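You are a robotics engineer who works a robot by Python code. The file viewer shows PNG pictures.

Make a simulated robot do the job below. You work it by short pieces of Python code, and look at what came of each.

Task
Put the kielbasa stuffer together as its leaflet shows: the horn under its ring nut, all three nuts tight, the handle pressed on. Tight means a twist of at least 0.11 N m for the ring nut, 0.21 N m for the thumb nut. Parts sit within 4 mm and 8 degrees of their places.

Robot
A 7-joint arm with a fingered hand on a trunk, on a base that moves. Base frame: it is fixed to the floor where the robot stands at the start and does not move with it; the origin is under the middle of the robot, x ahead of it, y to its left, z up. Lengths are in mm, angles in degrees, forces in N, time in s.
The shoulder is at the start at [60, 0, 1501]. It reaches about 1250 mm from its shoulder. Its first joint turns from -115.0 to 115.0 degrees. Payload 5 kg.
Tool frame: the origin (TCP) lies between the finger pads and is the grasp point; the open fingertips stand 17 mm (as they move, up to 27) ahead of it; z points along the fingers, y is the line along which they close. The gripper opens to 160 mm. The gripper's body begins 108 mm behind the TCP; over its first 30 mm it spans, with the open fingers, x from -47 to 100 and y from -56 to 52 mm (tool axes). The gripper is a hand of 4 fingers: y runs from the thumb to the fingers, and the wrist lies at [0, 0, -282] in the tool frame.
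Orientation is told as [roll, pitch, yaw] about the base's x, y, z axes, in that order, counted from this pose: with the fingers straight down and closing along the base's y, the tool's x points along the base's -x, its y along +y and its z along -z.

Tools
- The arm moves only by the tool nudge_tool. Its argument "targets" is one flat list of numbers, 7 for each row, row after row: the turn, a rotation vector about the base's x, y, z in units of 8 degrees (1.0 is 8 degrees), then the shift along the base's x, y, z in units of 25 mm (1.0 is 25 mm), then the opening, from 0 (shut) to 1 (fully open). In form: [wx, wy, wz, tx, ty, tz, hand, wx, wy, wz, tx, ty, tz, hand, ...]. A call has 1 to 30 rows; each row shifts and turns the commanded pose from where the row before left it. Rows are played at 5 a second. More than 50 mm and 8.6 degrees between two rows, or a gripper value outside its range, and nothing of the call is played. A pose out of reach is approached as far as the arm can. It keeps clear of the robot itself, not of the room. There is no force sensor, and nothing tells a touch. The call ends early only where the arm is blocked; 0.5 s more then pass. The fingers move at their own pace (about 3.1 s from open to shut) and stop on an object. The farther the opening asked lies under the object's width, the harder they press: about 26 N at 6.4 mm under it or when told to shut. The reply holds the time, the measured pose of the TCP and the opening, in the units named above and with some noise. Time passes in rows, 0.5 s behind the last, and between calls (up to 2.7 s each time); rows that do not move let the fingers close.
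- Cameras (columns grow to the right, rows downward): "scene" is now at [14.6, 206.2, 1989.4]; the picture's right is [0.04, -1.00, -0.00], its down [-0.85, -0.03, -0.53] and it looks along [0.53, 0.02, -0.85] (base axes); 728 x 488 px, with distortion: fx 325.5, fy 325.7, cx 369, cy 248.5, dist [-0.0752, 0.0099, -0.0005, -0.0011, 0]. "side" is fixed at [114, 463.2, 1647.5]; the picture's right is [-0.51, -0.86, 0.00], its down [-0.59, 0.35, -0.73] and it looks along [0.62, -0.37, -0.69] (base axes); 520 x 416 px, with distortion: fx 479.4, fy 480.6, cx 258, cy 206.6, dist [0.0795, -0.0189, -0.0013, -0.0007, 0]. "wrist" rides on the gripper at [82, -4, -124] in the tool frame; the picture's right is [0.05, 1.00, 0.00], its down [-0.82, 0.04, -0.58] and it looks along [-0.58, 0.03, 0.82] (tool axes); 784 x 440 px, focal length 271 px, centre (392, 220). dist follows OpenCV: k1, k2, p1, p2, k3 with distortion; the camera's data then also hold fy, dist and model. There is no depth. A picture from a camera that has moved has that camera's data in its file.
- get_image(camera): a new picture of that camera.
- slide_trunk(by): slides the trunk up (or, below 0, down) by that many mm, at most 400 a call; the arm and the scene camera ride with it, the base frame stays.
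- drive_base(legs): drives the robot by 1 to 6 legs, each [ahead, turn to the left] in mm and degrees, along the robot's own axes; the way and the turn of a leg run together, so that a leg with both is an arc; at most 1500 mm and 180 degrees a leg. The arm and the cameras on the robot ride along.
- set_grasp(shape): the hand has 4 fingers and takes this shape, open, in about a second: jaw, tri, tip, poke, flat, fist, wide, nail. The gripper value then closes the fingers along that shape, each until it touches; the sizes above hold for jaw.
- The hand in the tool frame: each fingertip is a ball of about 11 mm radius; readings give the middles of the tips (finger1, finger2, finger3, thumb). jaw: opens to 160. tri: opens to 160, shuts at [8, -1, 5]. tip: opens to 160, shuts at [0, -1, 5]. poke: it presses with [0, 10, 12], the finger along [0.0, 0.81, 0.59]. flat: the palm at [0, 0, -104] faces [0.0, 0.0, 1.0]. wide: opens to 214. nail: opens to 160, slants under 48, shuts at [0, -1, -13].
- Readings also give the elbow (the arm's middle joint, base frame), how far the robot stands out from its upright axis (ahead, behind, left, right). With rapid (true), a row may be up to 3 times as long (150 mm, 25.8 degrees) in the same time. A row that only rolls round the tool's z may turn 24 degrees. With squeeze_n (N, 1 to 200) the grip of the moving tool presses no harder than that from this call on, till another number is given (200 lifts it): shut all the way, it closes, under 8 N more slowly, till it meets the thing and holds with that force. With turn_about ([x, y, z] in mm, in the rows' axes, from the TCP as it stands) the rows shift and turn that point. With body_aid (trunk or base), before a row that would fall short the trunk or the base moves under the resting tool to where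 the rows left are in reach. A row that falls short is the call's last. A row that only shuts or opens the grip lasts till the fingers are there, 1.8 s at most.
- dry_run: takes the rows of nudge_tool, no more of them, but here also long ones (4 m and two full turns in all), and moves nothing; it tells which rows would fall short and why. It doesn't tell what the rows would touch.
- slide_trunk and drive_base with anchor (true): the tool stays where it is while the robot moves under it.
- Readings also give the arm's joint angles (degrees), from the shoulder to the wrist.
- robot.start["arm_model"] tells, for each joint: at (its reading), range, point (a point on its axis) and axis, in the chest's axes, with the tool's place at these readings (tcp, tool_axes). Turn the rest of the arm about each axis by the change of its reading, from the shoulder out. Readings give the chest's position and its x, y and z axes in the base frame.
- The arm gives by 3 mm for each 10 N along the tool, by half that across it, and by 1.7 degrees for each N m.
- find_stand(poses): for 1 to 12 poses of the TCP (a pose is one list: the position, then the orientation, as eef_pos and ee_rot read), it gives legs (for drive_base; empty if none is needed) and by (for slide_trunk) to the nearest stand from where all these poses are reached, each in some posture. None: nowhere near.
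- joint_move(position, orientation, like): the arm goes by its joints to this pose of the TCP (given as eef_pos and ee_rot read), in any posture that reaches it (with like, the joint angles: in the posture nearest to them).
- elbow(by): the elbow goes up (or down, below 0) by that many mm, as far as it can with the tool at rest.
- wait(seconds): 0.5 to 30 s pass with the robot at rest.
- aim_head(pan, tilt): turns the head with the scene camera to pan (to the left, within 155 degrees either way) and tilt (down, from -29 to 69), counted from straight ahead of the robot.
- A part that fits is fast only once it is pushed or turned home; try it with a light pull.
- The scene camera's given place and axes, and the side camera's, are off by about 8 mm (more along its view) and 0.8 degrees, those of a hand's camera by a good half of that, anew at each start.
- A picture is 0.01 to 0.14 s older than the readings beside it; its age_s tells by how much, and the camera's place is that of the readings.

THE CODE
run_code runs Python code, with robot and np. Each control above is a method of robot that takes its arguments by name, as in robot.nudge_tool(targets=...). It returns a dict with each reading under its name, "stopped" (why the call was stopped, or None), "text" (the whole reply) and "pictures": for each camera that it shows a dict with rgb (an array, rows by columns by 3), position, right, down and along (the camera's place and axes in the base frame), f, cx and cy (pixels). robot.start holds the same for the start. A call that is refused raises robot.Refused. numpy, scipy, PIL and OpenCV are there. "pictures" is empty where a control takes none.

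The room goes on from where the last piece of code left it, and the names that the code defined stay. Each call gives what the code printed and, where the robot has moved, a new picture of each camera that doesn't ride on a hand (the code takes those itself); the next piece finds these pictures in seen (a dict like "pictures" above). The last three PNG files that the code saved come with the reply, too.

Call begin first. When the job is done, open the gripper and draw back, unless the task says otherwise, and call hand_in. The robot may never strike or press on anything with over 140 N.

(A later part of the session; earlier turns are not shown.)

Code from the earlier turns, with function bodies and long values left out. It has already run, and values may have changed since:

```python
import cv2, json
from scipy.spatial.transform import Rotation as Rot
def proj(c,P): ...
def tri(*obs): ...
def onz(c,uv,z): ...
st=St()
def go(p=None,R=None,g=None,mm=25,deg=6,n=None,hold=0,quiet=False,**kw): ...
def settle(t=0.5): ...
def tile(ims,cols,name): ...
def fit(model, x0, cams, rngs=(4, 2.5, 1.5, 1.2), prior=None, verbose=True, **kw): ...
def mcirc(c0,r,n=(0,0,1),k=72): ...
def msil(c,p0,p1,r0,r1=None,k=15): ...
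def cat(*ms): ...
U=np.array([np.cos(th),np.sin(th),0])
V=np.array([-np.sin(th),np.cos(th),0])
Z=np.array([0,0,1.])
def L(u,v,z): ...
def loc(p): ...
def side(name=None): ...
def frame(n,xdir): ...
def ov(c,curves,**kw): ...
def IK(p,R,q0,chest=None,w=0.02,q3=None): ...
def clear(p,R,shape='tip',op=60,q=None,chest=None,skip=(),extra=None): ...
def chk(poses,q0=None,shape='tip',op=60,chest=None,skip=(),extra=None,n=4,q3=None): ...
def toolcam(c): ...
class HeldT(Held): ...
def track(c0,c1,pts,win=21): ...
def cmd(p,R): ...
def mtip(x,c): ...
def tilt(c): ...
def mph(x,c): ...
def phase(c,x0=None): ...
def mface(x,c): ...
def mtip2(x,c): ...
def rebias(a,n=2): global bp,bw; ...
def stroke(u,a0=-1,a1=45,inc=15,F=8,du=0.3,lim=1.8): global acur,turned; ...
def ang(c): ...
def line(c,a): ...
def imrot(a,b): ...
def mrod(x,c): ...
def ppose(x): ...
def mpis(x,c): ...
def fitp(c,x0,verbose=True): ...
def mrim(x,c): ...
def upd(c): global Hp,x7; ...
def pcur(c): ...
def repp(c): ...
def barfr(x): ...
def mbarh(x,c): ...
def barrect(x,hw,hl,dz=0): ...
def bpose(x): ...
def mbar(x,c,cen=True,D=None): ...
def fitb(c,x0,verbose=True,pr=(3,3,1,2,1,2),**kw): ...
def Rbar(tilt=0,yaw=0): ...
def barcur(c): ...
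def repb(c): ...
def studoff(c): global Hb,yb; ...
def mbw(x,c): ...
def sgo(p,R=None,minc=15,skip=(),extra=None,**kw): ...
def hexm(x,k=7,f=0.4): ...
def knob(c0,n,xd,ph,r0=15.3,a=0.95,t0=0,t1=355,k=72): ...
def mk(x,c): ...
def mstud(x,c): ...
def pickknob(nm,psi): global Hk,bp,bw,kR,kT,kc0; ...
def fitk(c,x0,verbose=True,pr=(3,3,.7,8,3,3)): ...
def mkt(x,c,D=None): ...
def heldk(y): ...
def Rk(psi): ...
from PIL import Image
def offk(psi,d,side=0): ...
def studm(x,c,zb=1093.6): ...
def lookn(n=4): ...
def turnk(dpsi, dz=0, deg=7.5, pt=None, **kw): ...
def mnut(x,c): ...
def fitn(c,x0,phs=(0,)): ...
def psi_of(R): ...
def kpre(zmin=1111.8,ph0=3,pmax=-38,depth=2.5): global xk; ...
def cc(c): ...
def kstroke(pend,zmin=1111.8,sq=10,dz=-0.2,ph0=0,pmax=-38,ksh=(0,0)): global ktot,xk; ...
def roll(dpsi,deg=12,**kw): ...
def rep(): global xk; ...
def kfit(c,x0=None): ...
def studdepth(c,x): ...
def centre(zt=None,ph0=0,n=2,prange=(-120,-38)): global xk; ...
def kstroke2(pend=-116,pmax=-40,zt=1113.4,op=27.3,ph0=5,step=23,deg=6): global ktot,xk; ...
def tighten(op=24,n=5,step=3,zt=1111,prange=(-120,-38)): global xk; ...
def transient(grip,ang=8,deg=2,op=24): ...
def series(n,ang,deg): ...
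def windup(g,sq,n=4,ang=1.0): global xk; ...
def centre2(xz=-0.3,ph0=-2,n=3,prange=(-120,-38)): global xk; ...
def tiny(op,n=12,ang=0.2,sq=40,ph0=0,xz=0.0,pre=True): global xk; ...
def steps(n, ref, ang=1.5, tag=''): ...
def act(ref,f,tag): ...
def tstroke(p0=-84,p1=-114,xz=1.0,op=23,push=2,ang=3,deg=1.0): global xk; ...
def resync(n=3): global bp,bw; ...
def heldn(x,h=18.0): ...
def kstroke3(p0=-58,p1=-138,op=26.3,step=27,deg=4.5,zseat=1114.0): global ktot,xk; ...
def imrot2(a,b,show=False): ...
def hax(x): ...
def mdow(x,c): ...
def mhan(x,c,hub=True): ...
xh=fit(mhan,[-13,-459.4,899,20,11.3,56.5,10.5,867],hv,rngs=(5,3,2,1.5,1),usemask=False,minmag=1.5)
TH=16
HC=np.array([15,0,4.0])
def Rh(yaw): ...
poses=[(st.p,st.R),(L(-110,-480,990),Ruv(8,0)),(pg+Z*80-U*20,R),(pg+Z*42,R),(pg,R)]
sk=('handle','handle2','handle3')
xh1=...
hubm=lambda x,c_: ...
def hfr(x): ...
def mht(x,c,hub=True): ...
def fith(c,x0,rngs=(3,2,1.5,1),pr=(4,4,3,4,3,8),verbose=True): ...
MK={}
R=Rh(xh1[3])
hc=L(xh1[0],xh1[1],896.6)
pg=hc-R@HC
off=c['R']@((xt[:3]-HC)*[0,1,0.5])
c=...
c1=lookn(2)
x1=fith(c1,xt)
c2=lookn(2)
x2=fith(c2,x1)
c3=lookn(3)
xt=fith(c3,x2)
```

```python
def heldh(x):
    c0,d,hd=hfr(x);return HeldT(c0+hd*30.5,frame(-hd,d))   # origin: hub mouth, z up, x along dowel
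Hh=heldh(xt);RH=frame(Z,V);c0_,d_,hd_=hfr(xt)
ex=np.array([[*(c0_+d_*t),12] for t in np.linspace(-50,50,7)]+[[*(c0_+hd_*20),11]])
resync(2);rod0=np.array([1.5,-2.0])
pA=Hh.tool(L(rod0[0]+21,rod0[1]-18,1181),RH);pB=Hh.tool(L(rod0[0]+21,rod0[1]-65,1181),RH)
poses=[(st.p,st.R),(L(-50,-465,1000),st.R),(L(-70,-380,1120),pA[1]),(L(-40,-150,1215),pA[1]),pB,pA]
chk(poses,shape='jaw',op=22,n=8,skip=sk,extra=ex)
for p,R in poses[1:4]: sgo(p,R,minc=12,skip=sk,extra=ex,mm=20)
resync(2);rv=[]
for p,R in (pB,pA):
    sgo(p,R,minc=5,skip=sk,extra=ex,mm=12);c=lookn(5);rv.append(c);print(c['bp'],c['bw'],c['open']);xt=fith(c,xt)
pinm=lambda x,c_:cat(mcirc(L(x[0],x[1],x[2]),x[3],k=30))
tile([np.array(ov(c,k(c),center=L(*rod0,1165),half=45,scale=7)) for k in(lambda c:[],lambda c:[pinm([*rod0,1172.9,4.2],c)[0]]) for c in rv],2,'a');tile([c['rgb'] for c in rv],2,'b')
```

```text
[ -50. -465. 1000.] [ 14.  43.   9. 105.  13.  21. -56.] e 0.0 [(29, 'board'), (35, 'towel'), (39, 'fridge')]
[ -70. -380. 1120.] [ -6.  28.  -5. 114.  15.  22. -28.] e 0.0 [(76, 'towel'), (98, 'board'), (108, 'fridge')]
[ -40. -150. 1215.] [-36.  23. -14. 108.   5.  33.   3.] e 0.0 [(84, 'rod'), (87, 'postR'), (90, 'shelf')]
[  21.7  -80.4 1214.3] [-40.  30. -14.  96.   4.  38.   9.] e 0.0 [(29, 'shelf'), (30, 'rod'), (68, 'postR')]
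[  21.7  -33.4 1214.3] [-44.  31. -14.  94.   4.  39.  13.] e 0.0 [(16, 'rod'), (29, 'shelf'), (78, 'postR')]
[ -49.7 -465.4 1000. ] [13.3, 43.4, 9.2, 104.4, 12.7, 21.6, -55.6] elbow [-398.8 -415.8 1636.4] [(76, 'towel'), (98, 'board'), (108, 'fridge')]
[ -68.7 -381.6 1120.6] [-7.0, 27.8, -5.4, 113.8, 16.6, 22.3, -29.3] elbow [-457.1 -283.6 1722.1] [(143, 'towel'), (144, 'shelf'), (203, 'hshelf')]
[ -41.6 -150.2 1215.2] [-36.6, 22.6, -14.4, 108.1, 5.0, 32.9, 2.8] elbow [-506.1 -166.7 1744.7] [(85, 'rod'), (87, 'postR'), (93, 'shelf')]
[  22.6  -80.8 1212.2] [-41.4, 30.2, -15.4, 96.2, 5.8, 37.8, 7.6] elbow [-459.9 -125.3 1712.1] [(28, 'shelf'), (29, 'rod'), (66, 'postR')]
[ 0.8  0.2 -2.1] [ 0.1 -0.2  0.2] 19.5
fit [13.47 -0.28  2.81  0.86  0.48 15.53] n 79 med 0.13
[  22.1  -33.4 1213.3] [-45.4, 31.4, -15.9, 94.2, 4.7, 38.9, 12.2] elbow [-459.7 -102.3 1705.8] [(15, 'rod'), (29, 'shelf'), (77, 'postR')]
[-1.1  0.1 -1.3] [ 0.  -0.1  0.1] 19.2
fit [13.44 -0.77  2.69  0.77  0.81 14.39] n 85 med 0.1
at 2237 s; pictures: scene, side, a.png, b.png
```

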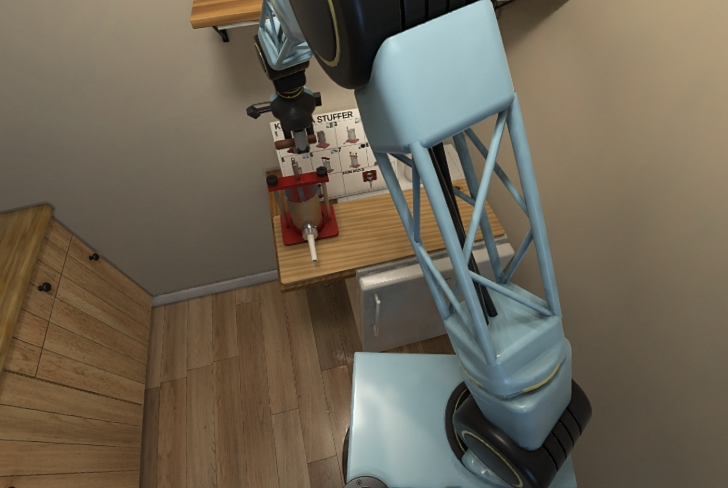

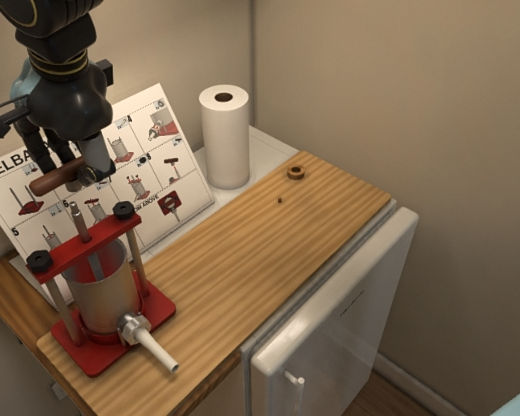

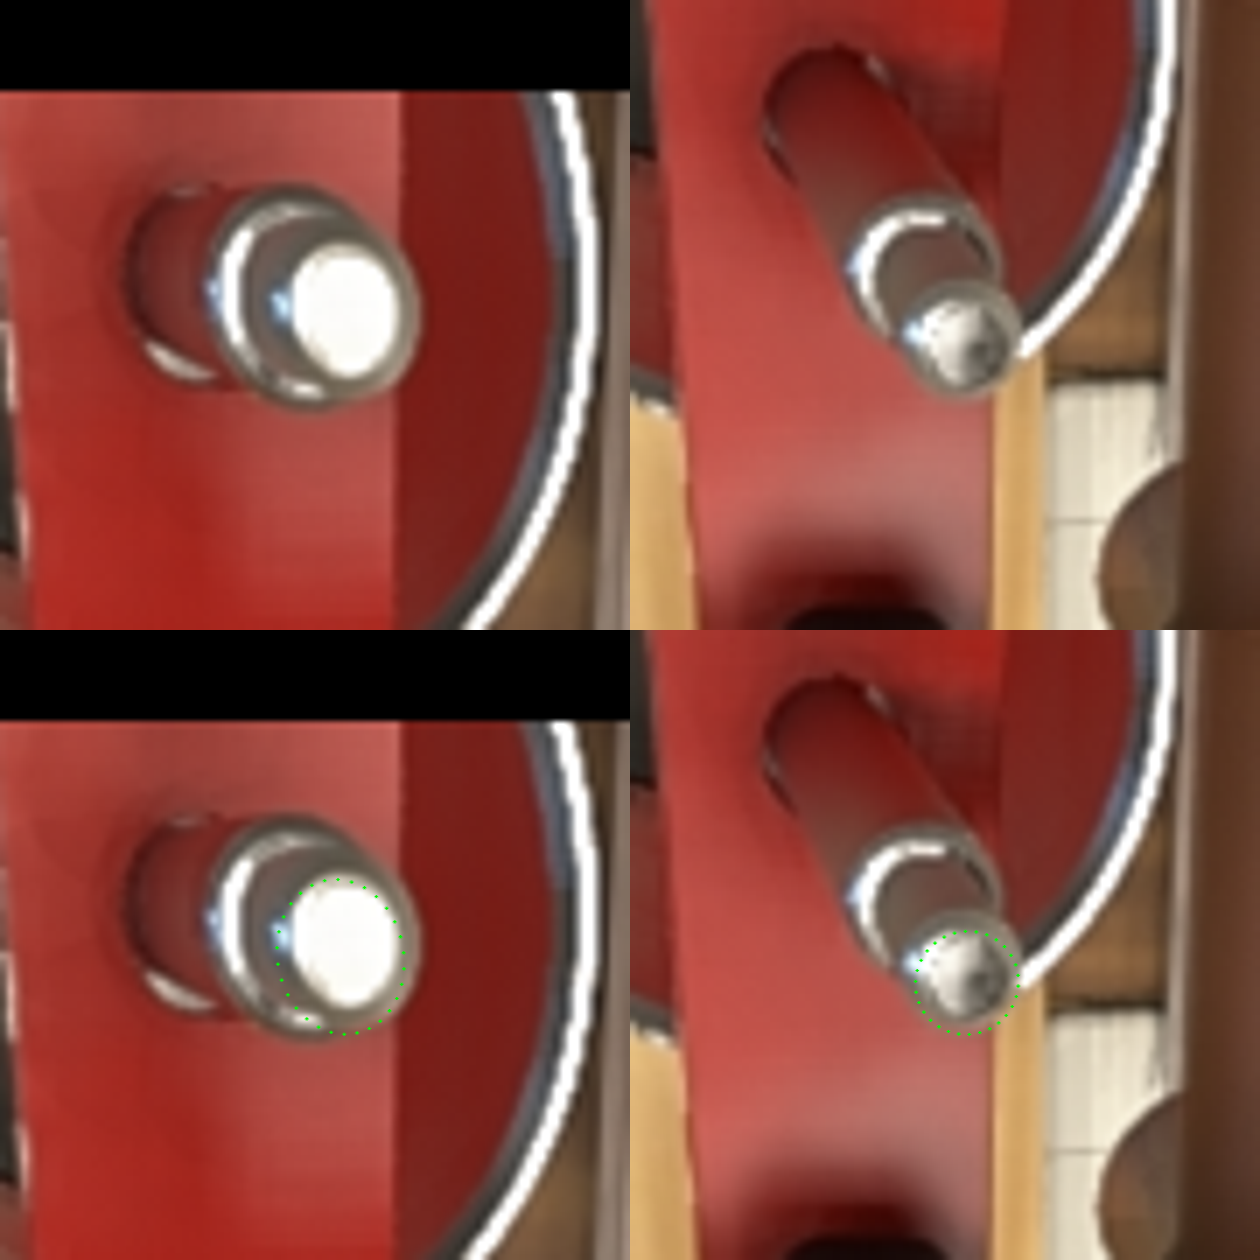

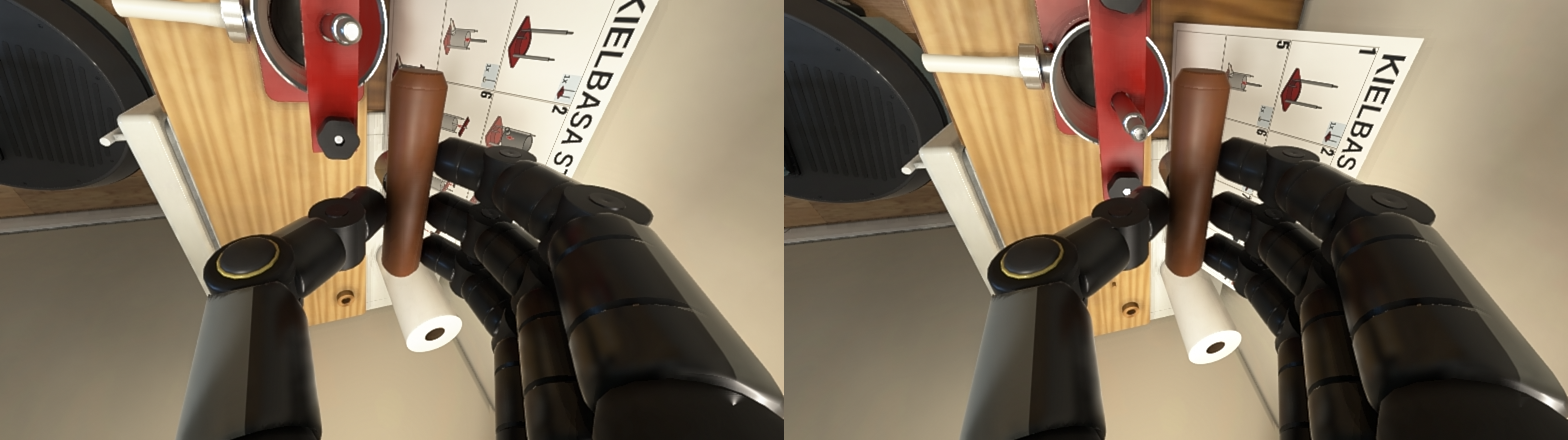

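```python
obs=[]
for c,d in zip(rv,[(5,-17),(-5,-8)]):
    uv=proj(c,L(*rod0,1172.9))[0]+np.array(d)/7;obs.append((c,uv));print(loc(onz(c,uv,1172.9)))
p,e=tri(*obs);print(loc(p),e)
pin=np.mean([loc(onz(c,uv,1172.9))[:2] for c,uv in obs],0);print(pin)
def hworld(c,x):
    c0,d,hd=hfr(x);m=c['tcp']+c['R']@(c0+hd*30.5);up=-c['R']@hd;dd=c['R']@d
    return loc(m),np.degrees([up@U,up@V,-np.arctan2(dd@U,dd@V)])
bp,bw=rv[-1]['bp'],rv[-1]['bw'];Hh=heldh(xt)
go(*cmd(*Hh.tool(L(*pin,1181),RH)),mm=8,quiet=True);c=lookn(4);bp,bw=c['bp'],c['bw'];xt=fith(c,xt);Hh=heldh(xt)
go(*cmd(*Hh.tool(L(*pin,1176.5),RH)),mm=3,quiet=True);c=lookn(4);xt=fith(c,xt);print(hworld(c,xt));bp=(bp+c['bp'])/2;bw=(bw+c['bw'])/2
s_e=side();hs_=[c]
tile([np.array(ov(toolcam(c),[mht(xt,toolcam(c))[0]],crop=(330,60,480,240),scale=4.5)),np.array(ov(c,[mcirc(L(*pin,z),r)[0] for z,r in((1172.9,3.3),(1154,7),(1120,7))],crop=(330,60,480,240),scale=4.5))],2,'a')
Image.fromarray(cv2.resize(s_e['rgb'][150:260,20:130],None,fx=8,fy=8,interpolation=cv2.INTER_CUBIC)).save('b.png')
```

```text
[   1.9   -1.1 1172.9]
[   1.1   -1.3 1172.9]
[   1.3   -1.  1173.8] [0.4, 0.4]
[ 1.5 -1.2]
fit [13.59 -0.89  1.19  0.7   2.23 13.98] n 75 med 0.17
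fit [13.44 -0.54  2.8   1.1   0.79 14.67] n 84 med 0.15
(array([   2.2,   -0.9, 1176.6]), array([ 0.6,  1.3, -0.3]))
at 2243 s; pictures: scene, side, a.png, b.png
```

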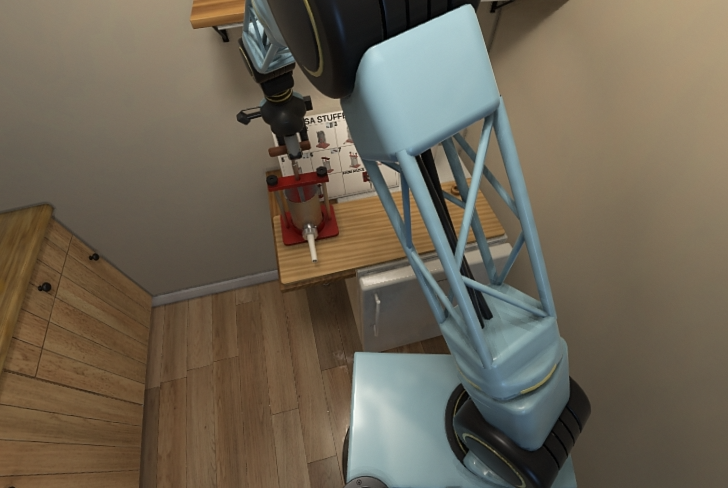

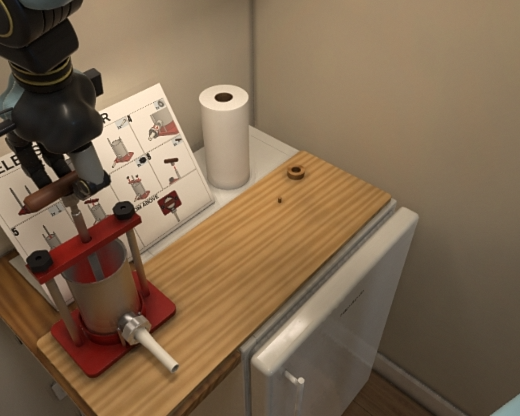

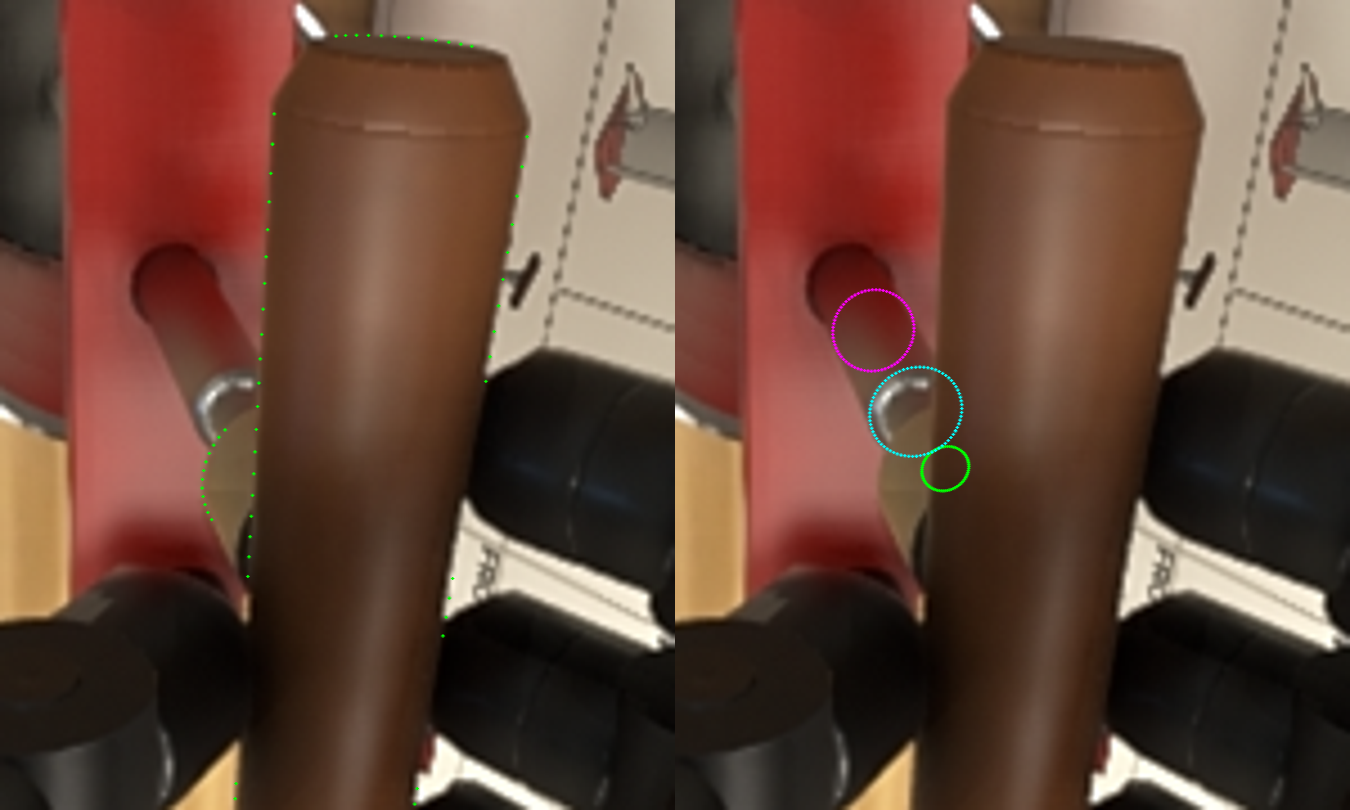

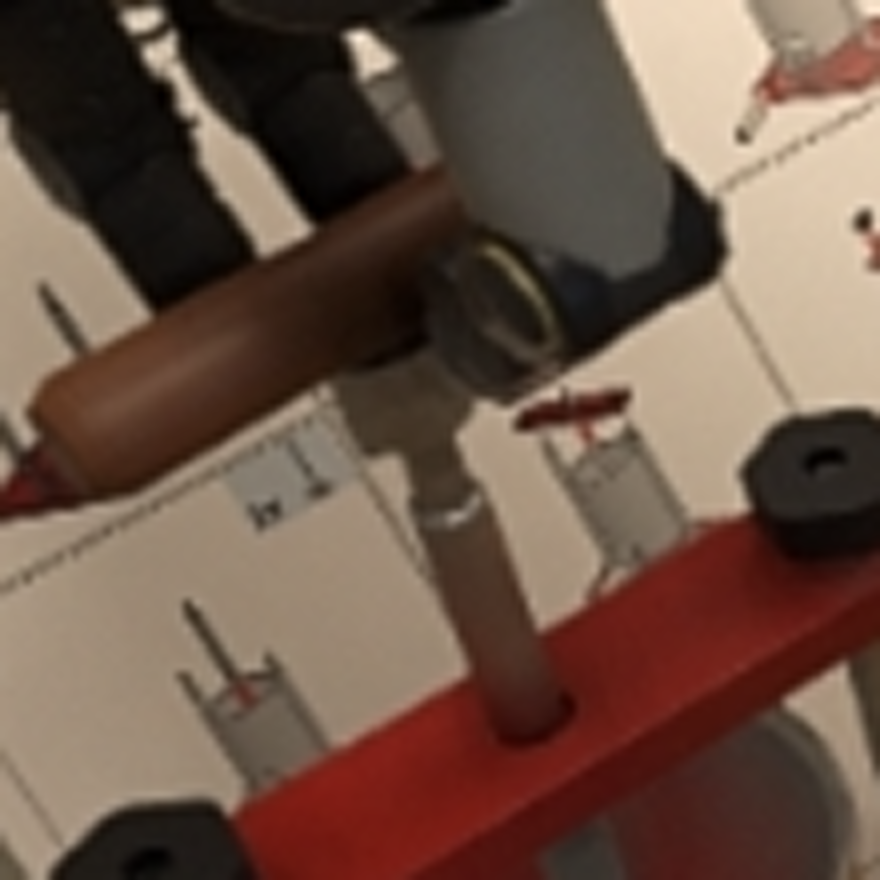

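```python
xt0=np.array([13.45,-0.55,2.8,0.9,0.6,14.6]);Hh=heldh(xt0)
for z in[1173.5,1171,1168.5,1166,1163.5,1161,1158.5,1156,1154]:
    go(*cmd(*Hh.tool(L(*pin,z),RH)),mm=2.5,quiet=True);c=lookn(2);xt=fith(c,xt,verbose=False,pr=(4,4,3,4,1.5,8));hs_.append(c);m,a=hworld(c,xt)
    with np.printoptions(precision=1):print(z,'lag',c['bp']-bp,'in hand',xt-xt0,'mouth',m,'tilt',a,c['open'])
    if (c['bp']-bp)[2]>2.6 or xt[2]-xt0[2]<-2.5 or abs(xt[5]-xt0[5])>6: break
s_f=side()
tile([np.array(ov(toolcam(k),[],crop=(330,60,480,240),scale=4)) for k in hs_[-2:]],2,'a')
Image.fromarray(cv2.resize(s_f['rgb'][150:260,20:130],None,fx=8,fy=8,interpolation=cv2.INTER_CUBIC)).save('b.png')
```

```text
1173.5 lag [-0.3  0.6 -0.2] in hand [-0.   0.   0.1  0.2  0.1 -0.2] mouth [   1.5   -0.6 1173.2] tilt [-0.1  0.   0. ] 20.4
1171 lag [-0.6  1.2  0. ] in hand [-0.   0.5  0.4  0.6 -0.5  0.5] mouth [   1.4   -0.2 1170.7] tilt [ 0.6  0.5 -0.5] 19.6
1168.5 lag [0.2 0.1 0.3] in hand [-0.   0.5  0.5  0.6 -0.7  0.6] mouth [   1.9   -1.5 1168.4] tilt [ 0.7  0.7 -0.5] 19.6
1166 lag [0.1 0.8 0.7] in hand [-0.   0.5  0.7  0.6 -0.8  0.8] mouth [   1.9   -0.9 1166.2] tilt [ 0.9  0.8 -0.5] 19.6
1163.5 lag [ 0.6  0.9 -0.2] in hand [-0.   0.5  0.6  0.6 -0.6  0.7] mouth [   2.5   -0.8 1162.9] tilt [ 0.8  0.6 -0.5] 19.6
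1161 lag [-1.2  0.6  0.3] in hand [-0.   0.5  0.7  0.7 -0.8  0.7] mouth [   0.7   -0.7 1160.7] tilt [ 0.8  0.8 -0.6] 19.6
1158.5 lag [1.  1.3 0.8] in hand [-0.   0.4  0.2  0.5 -0.3  0.7] mouth [   2.7   -0.4 1159.2] tilt [ 0.8  0.3 -0.3] 19.6
1156 lag [0.1 1.1 0.1] in hand [-0.   0.5  0.4  0.6 -0.6  0.7] mouth [   1.9   -0.6 1155.7] tilt [ 0.8  0.6 -0.5] 19.6
1154 lag [0.1 0.2 2.3] in hand [-0.1  0.5 -0.4  0.8  0.6 -0.4] mouth [   2.2   -0.8 1156.7] tilt [-0.4 -0.6 -0.4] 19.6
at 2258 s; pictures: scene, side, a.png, b.png
```

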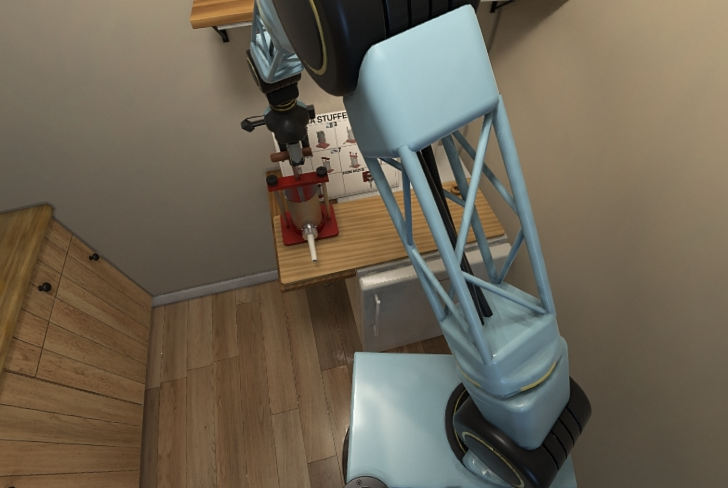

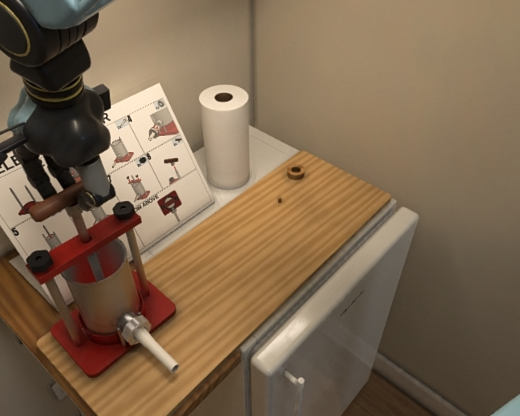

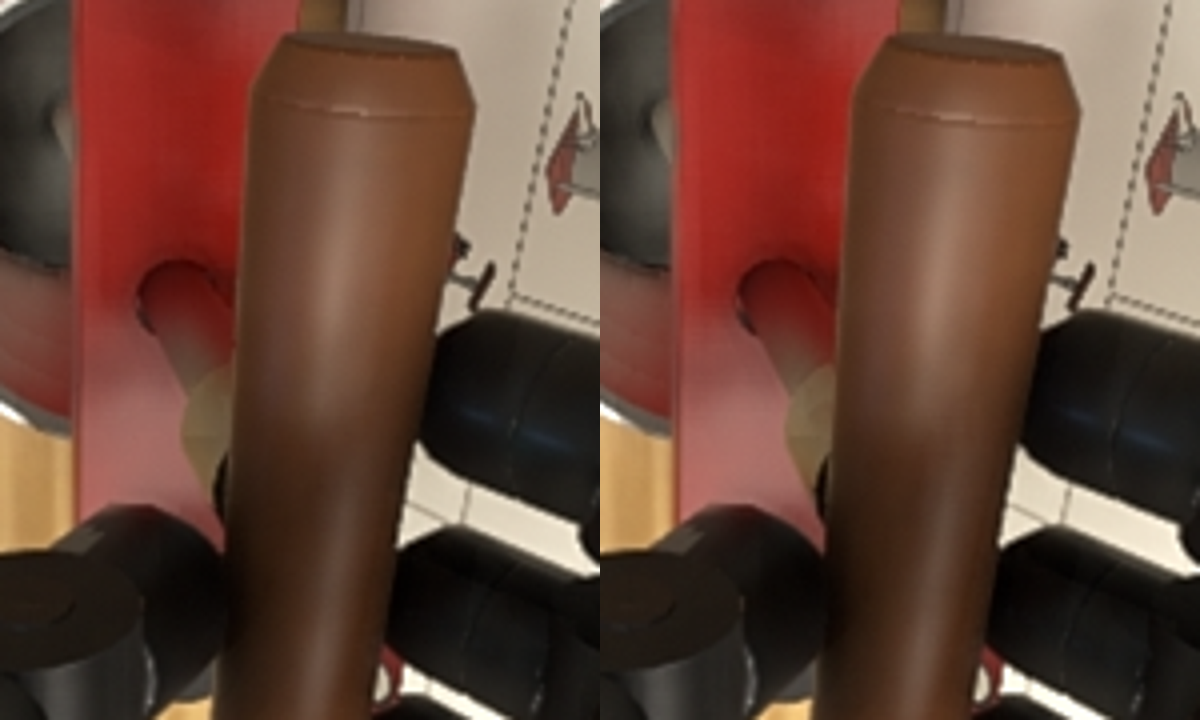

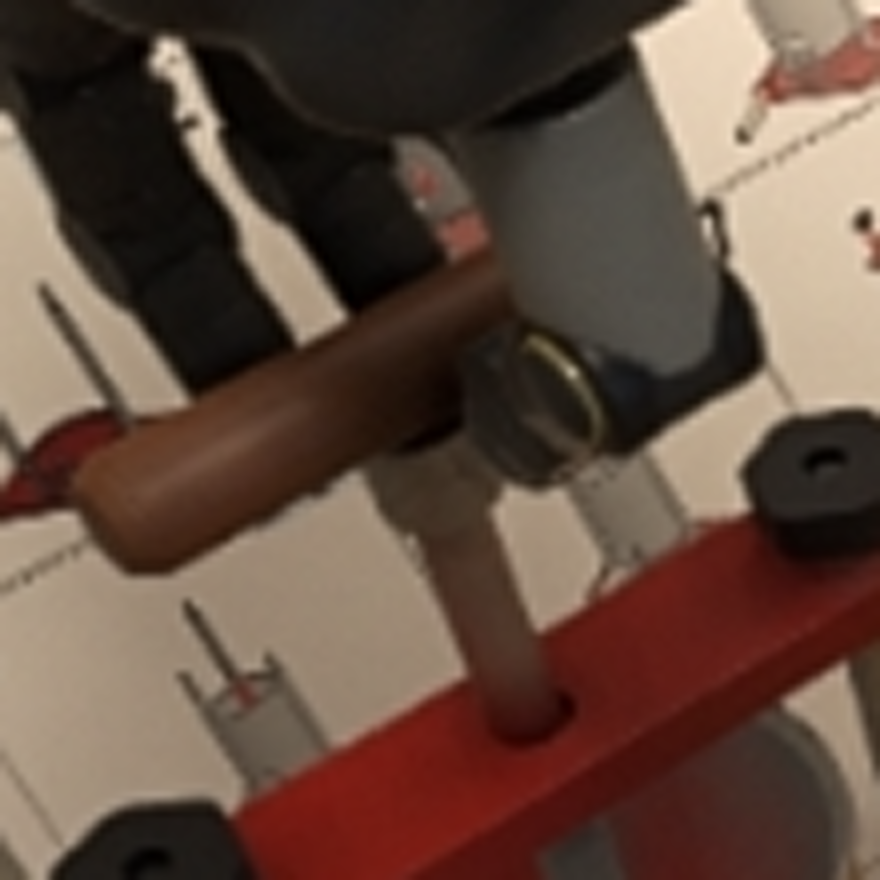

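```python
def siden(n=3):
    ss=[]
    for i in range(n): ss.append(side());settle(0.5) if i<n-1 else None
    s=dict(ss[-1]);s['rgb']=np.mean([k['rgb'].astype(float) for k in ss],0).round().astype(np.uint8);return s
s0=siden();ez=(proj(s0,L(2,52,1187))-proj(s0,L(2,52,1186)))[0];print('px per mm up',ez)
def hz(s):
    d=track(s0,s,np.array([[34.,214],[45,212]]),11);return (d@ez/(ez@ez)).round(2),d.round(2).tolist()
go(g=0.0,n=1,hold=1,quiet=True,squeeze_n=18)
for i in range(5):
    go(st.p-Z*1.5,n=1,quiet=True);c=lookn(2);xt=fith(c,xt,verbose=False,pr=(4,4,3,4,1.5,8));m,a=hworld(c,xt);s=siden(2)
    with np.printoptions(precision=1):print('lag',c['bp']-bp,'in hand',xt-xt0,'mouth',m,'tilt',a,c['open'],'side dz',hz(s))
    if xt[2]-xt0[2]<-3.5 or abs(xt[5]-xt0[5])>6: break
Image.fromarray(cv2.resize(s['rgb'][150:260,20:130],None,fx=8,fy=8,interpolation=cv2.INTER_CUBIC)).save('b.png')
```

```text
px per mm up [-0.2 -0.5]
lag [0.1 0.2 3.3] in hand [-0.1  0.8 -0.6  0.7  0.4 -0.2] mouth [   2.3   -0.9 1156.5] tilt [-0.3 -0.5 -0.4] 19.5 side dz (array([0. , 0.1]), [[-0.009999999776482582, -0.019999999552965164], [0.12999999523162842, -0.15000000596046448]])
lag [-1.   0.3  3.6] in hand [-0.2  1.  -0.9  0.7  0.4 -0.2] mouth [   1.5   -0.6 1155.6] tilt [-0.3 -0.4 -0.4] 19.8 side dz (array([0.1, 0.1]), [[0.11999999731779099, -0.14000000059604645], [0.05999999865889549, -0.07999999821186066]])
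lag [-0.3  0.9  5.2] in hand [-0.2  1.  -1.3  0.6  0.3 -0.2] mouth [   2.2   -0.3 1156.2] tilt [-0.3 -0.3 -0.3] 19.9 side dz (array([0.1, 0.3]), [[-0.019999999552965164, -0.05000000074505806], [0.25999999046325684, -0.33000001311302185]])
lag [-0.4  1.   3.7] in hand [-0.3  1.3 -2.4  0.6  0.7 -0.1] mouth [   2.    -0.1 1154.3] tilt [-0.2 -0.7 -0.2] 19.4 side dz (array([-0. , -0.3]), [[0.09000000357627869, -0.019999999552965164], [0.4099999964237213, 0.009999999776482582]])
lag [-0.4  1.9 -0.9] in hand [-3.3  1.1 -9.5 -0.4  5.2 -1.1] mouth [   0.7    0.2 1155.2] tilt [-0.8 -4.9  1.9] 19.2 side dz (array([-0.4, -1.6]), [[0.10000000149011612, 0.1899999976158142], [1.440000057220459, 0.3700000047683716]])
at 2269 s; pictures: scene, side, b.png
```

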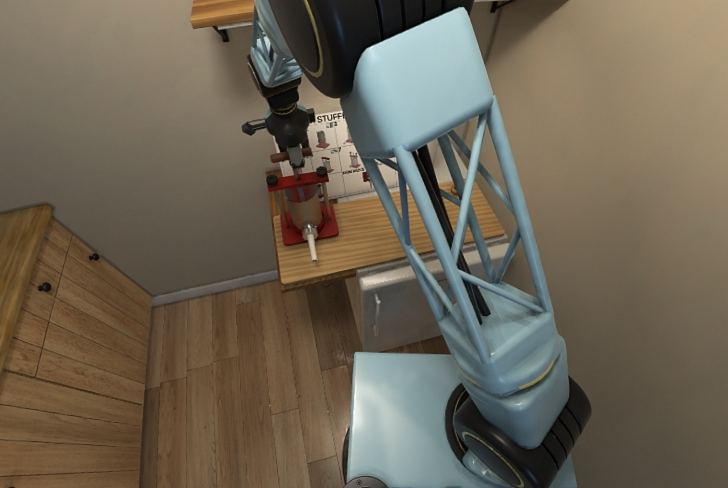

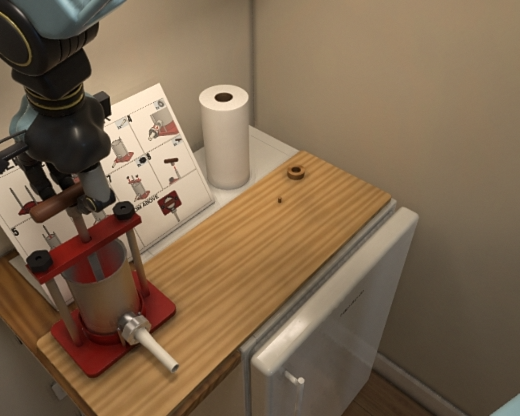

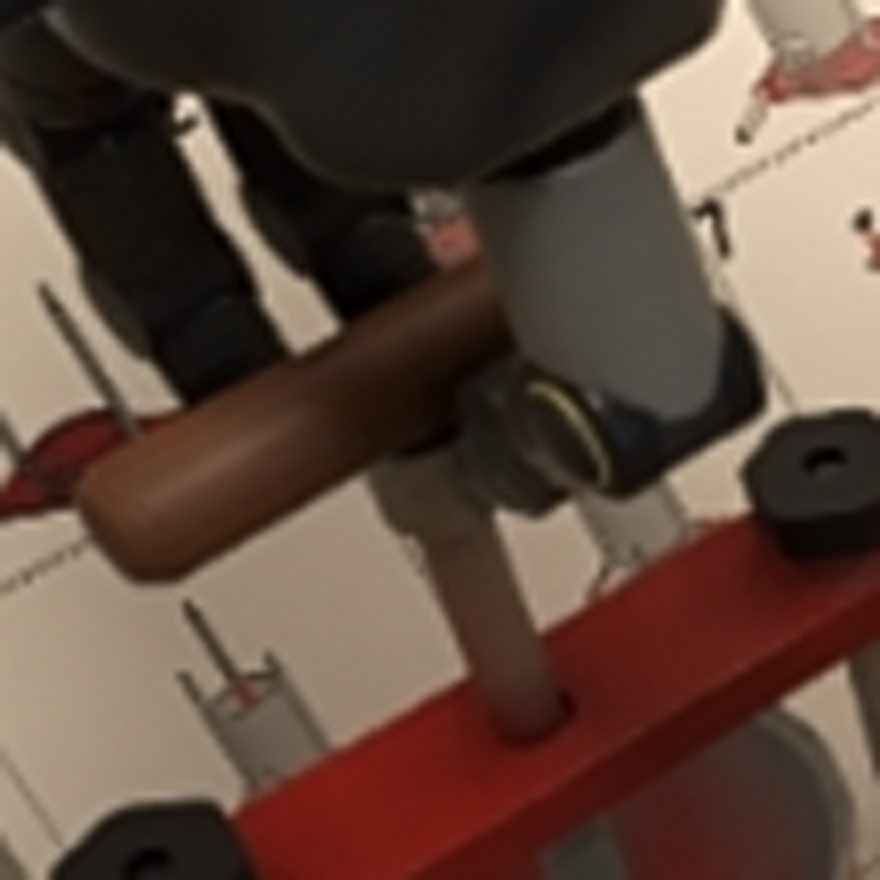

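```python
go(g=0.30,n=1,hold=1,quiet=True,squeeze_n=200);c=lookn(2);print(c['open'],c['bp']-bp)
go(st.p-st.R[:,2]*25,mm=5,quiet=True);go(st.p+Z*22,mm=6,quiet=True);c=resync(4);hR0=c
print(clear(c['tcp'],c['R'],'jaw',48,q=np.array(st.last['joint angles']),skip=('rod',)))
MK={};xw=fit(lambda y,c_:mhan([*y,11.56,55.3],c_,False),[2,-1,1186.5,0],[c],rngs=(5,3,2,1.5,1),usemask=False,minmag=2,prior=(4,4,3,4))
s0=siden(4)
tile([np.array(ov(c,k,center=L(*xw[:3]),half=(80,110),scale=4)) for k in([],[mhan([*xw,11.56,55.3],c,False)[0],hubm(xw,c)[0]])],2,'a')
Image.fromarray(cv2.resize(s0['rgb'][150:260,20:130],None,fx=8,fy=8,interpolation=cv2.INTER_CUBIC)).save('b.png')
```

```text
47.9 [-0.4  1.1  0.6]
[(42, 'shelf'), (103, 'postR'), (109, 'bar')]
fit [   2.62   -1.95 1184.95    0.54] n 74 med 0.23
at 2278 s; pictures: scene, side, a.png, b.png
```

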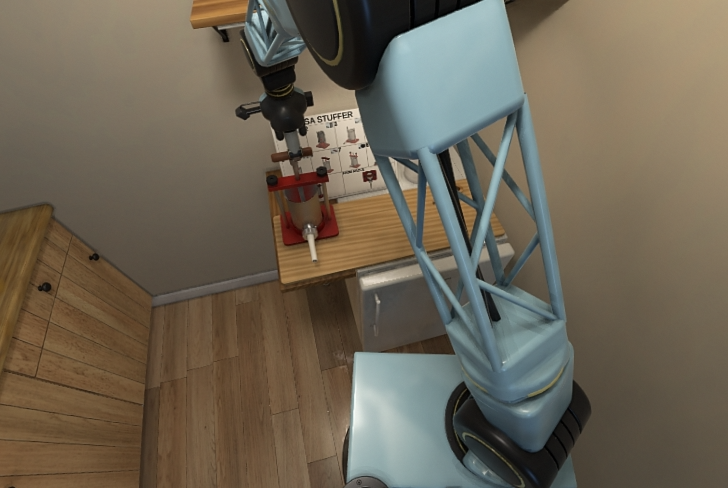

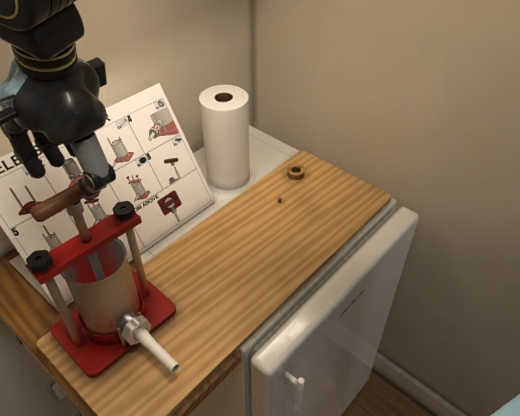

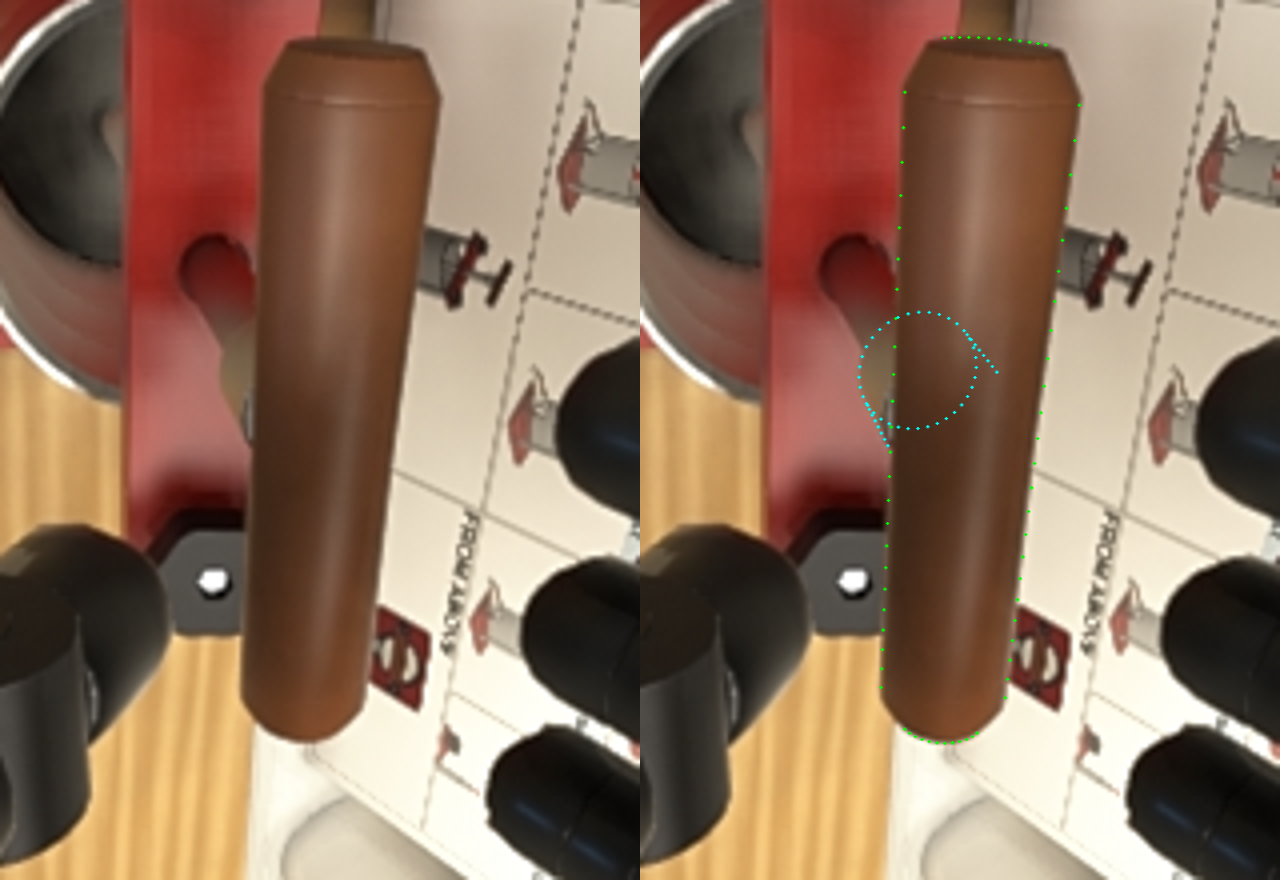

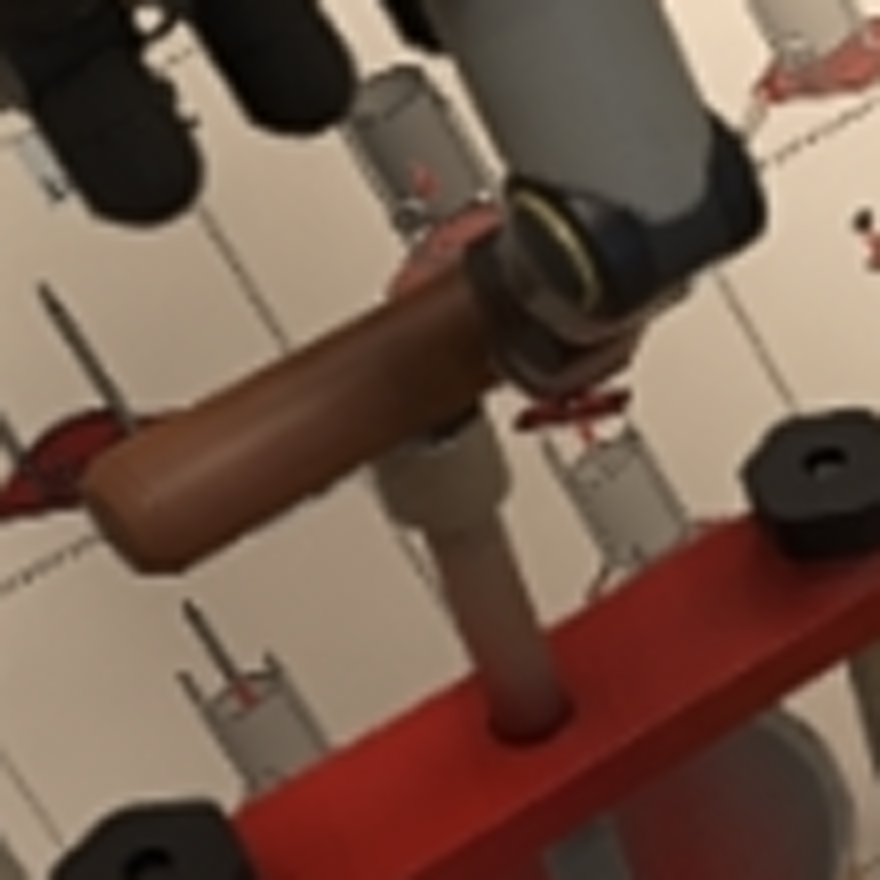

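```python
TH=11;RP=Rh(xw[3]);hcw=L(xw[0],xw[1],1186);pP=hcw-RP@np.array([0,-0.7,25.2])
print(clear(pP+Z*10,RP,'jaw',0,q=IK(pP+Z*10,RP,np.array(st.last['joint angles']))[0],skip=('rod',)))
go(g=0.0,n=1,hold=2,quiet=True,squeeze_n=200);go(pP+Z*8,RP,mm=6,deg=3,quiet=True);c=lookn(4);bp,bw=c['bp'],c['bw'];print(c['open'],c['tips'].tolist(),bp)
go(*cmd(pP+Z*3,RP),mm=3,quiet=True);c=lookn(3);bp=(bp+c['bp'])/2;s1=siden(2);print('before',hz(s1))
def hz(s):
    d=track(s0,s,np.array([[34.,214],[40,216],[76,211]]),9).astype(float);return (d@ez/(ez@ez)).round(1).tolist(),d.round(2).tolist()
dr=(RP[:,2]-Z);dr/=np.linalg.norm(dr);p_top=st.p.copy();tot=0
for i in range(9):
    go(st.p+dr*3,n=2,quiet=True);tot+=3;c=lookn(2);s=siden(2);lag=c['bp']-bp
    with np.printoptions(precision=1):print(tot,'lag',np.array([lag@U,lag@V,lag[2]]),'F~%.0f'%(-(lag@c['R'][:,2])/0.3),'tcp',loc(c['tcp']),c['open'],c['tips'][[1,3],1:].ravel(),hz(s))
    if -(lag@c['R'][:,2])>15.5 or c['open']>8 or np.hypot(lag@U,lag@V)>6: break
hP=c;sP=s
go(p_top,mm=3,quiet=True);go(st.p+Z*12,mm=5,quiet=True);s2=siden(4);print('after',hz(s2))
tile([cv2.resize(k['rgb'][150:260,20:130],None,fx=5,fy=5,interpolation=cv2.INTER_CUBIC) for k in(s0,sP,s2)],3,'b');Image.fromarray(hP['rgb']).save('w.png')
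```

```text
[(22, 'shelf'), (94, 'postL'), (96, 'postR')]
0.0 [[30.5, -0.6, 3.5], [0.1, 13.9, 7.3], [-29.3, 0.6, 3.5], [0.3, -4.6, 1.7]] [-0.3 -0.8  0.7]
before (array([-0.1, 12.4]), [[-0.05000000074505806, 0.07000000029802322], [51.869998931884766, -32.09000015258789]])
3 lag [0.2 0.1 3. ] F~10 tcp [  -1.5   -2.2 1213.8] 0.0 [15.5  8.2 -2.3  1.8] ([0.3, 1.8, 0.8], [[0.06, -0.22], [-0.38, -0.97], [0.26, -0.6]])
6 lag [-0.4  0.3  5.5] F~18 tcp [  -1.8   -2.  1213.3] 0.0 [15.4  7.4 -1.7  0.5] ([0.1, 2.0, -0.6], [[-0.13, -0.01], [-0.7, -0.93], [0.57, 0.09]])
9 lag [-2.8  0.2  7.2] F~25 tcp [  -3.9   -2.  1212. ] 0.0 [15.4  7.4 -1.2 -0.3] ([0.0, 2.0, -1.1], [[-0.16, 0.05], [-0.71, -0.93], [0.72, 0.34]])
12 lag [-2.7  0.4  9.1] F~31 tcp [  -3.6   -1.8 1210.9] 0.0 [15.4  7.4  0.  -0.8] ([0.0, 2.0, -0.5], [[-0.19, 0.07], [-0.7, -0.95], [0.41, 0.15]])
15 lag [-3.7  1.7 11.8] F~41 tcp [  -4.2   -0.6 1210.6] 0.0 [16.2  8.3 -0.9 -1. ] ([0.0, 1.9, -0.5], [[-0.18, 0.08], [-0.66, -0.91], [0.27, 0.18]])
18 lag [-3.9  1.3 14.3] F~49 tcp [  -4.1   -0.9 1210.1] 0.0 [16.2  8.3 -0.4 -0.7] ([0.0, 1.9, -0.3], [[-0.2, 0.07], [-0.65, -0.91], [0.15, 0.15]])
21 lag [-4.2  1.2 17.2] F~59 tcp [  -4.2   -1.  1210. ] 0.0 [16.2  8.3 -0.4 -0.7] ([0.0, 1.9, -0.6], [[-0.16, 0.06], [-0.62, -0.91], [0.37, 0.23]])
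after ([-0.1, 0.6, -3.2], [[-0.15, 0.11], [-0.16, -0.3], [1.15, 1.48]])
at 2309 s; pictures: scene, side, b.png, w.png
```

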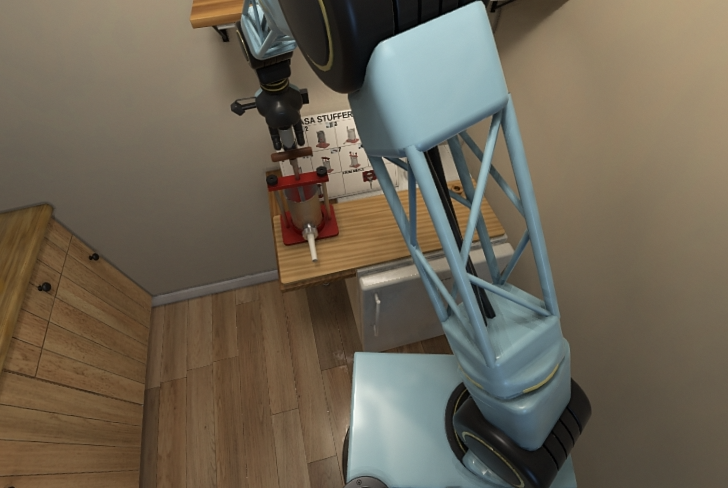

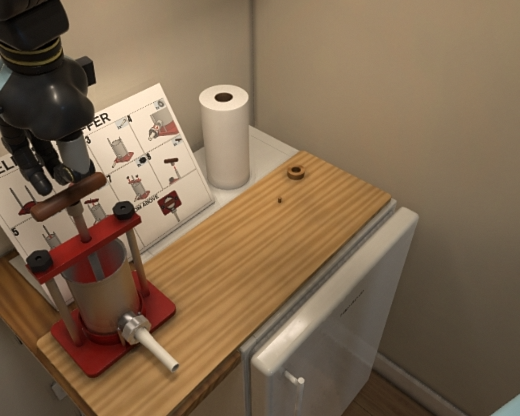

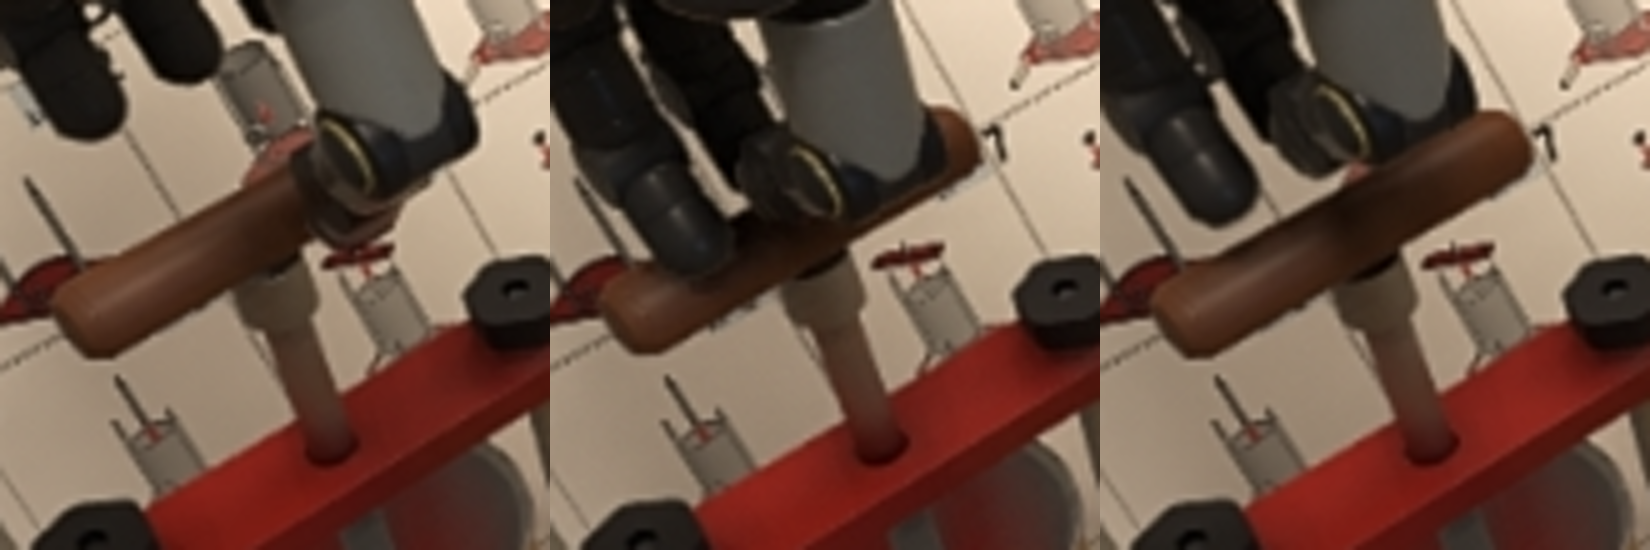

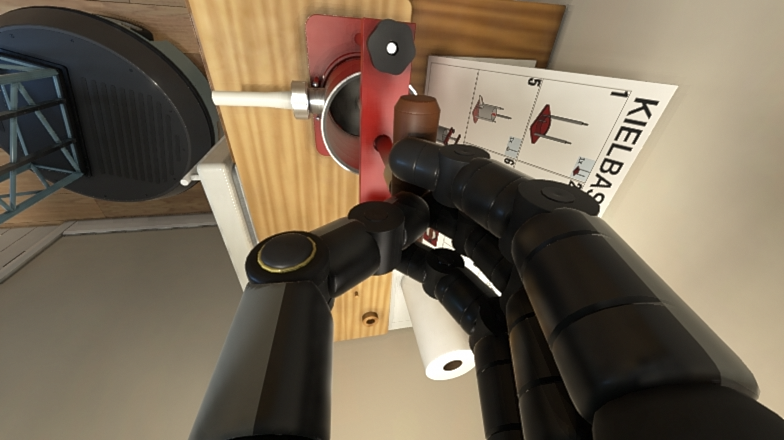

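```python
TH=16;go(st.p+Z*10,mm=5,quiet=True);go(g=0.30,n=1,hold=1,quiet=True);resync(2)
R=Rh(0.5);pg=L(2.6,-1.9,1186)-R@np.array([13,0,3.5])
go(pg-R[:,2]*38,R,mm=6,deg=3,quiet=True);c=lookn(3);bp,bw=c['bp'],c['bw']
MK={};xw=fit(lambda y,c_:mhan([*y,11.56,55.3],c_,False),xw,[c],rngs=(5,3,2,1.5,1),usemask=False,minmag=2,prior=(4,4,3,4))
R=Rh(xw[3]);pg=L(xw[0],xw[1],1185.7)-R@np.array([13,0,3.5])
go(*cmd(pg,R),mm=5,quiet=True);c=lookn(3);MK={};xt=fith(c,np.array([13,0,3.5,0,0,16.]))
off=c['R']@((xt[:3]-[13,0,3.3])*[0,1,0.7]);go(st.p+off,quiet=True)
go(g=0.19,n=1,hold=1,quiet=True,squeeze_n=7);go(g=0.0,n=1,hold=4,quiet=True,squeeze_n=7);go(g=0.0,n=1,hold=1,quiet=True,squeeze_n=12)
cA=lookn(3);xa=fith(cA,xt);sA=siden(2);p_dn=st.p.copy();print(hworld(cA,xa))
for i in range(3):
    go(st.p+Z*3,n=2,quiet=True);cB=lookn(2);xb=fith(cB,xa,verbose=False);print('lag',cB['bp']-cA['bp'],'in hand',xb-xa,hworld(cB,xb)[0])
    if abs(xb[2]-xa[2])>2.5 or (cB['bp']-cA['bp'])[2]<-3.5: break
sB=siden(2)
tile([np.array(ov(toolcam(k),[],crop=(290,50,470,240),scale=4)) for k in(cA,cB)],2,'a')
tile([cv2.resize(k['rgb'][170:290,30:150],None,fx=6,fy=6,interpolation=cv2.INTER_CUBIC) for k in(sA,sB)],2,'b')
```

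```text
fit [   2.78   -2.54 1185.67    0.75] n 78 med 0.24
fit [13.53  0.2   2.74  0.03  0.4  15.62] n 87 med 0.17
fit [13.34 -0.85  3.13  0.15  0.45 15.31] n 82 med 0.12
(array([   1.2,   -2.2, 1155. ]), array([-0.5, -0.6,  0.6]))
lag [ 1.4 -1.  -1. ] in hand [-0.  -0.4  0.6 -0.   0.1  0.1] [   1.9   -3.5 1156.2]
lag [ 0.5  0.7 -1.4] in hand [-0.  -0.5  0.6 -0.   0.1 -0. ] [   1.6   -1.6 1158.9]
lag [ 0.9  0.2 -1.9] in hand [-0.  -0.5  0.4 -0.3  0.3  0.1] [   1.8   -2.1 1161.5]
at 2332 s; pictures: scene, side, a.png, b.png
```

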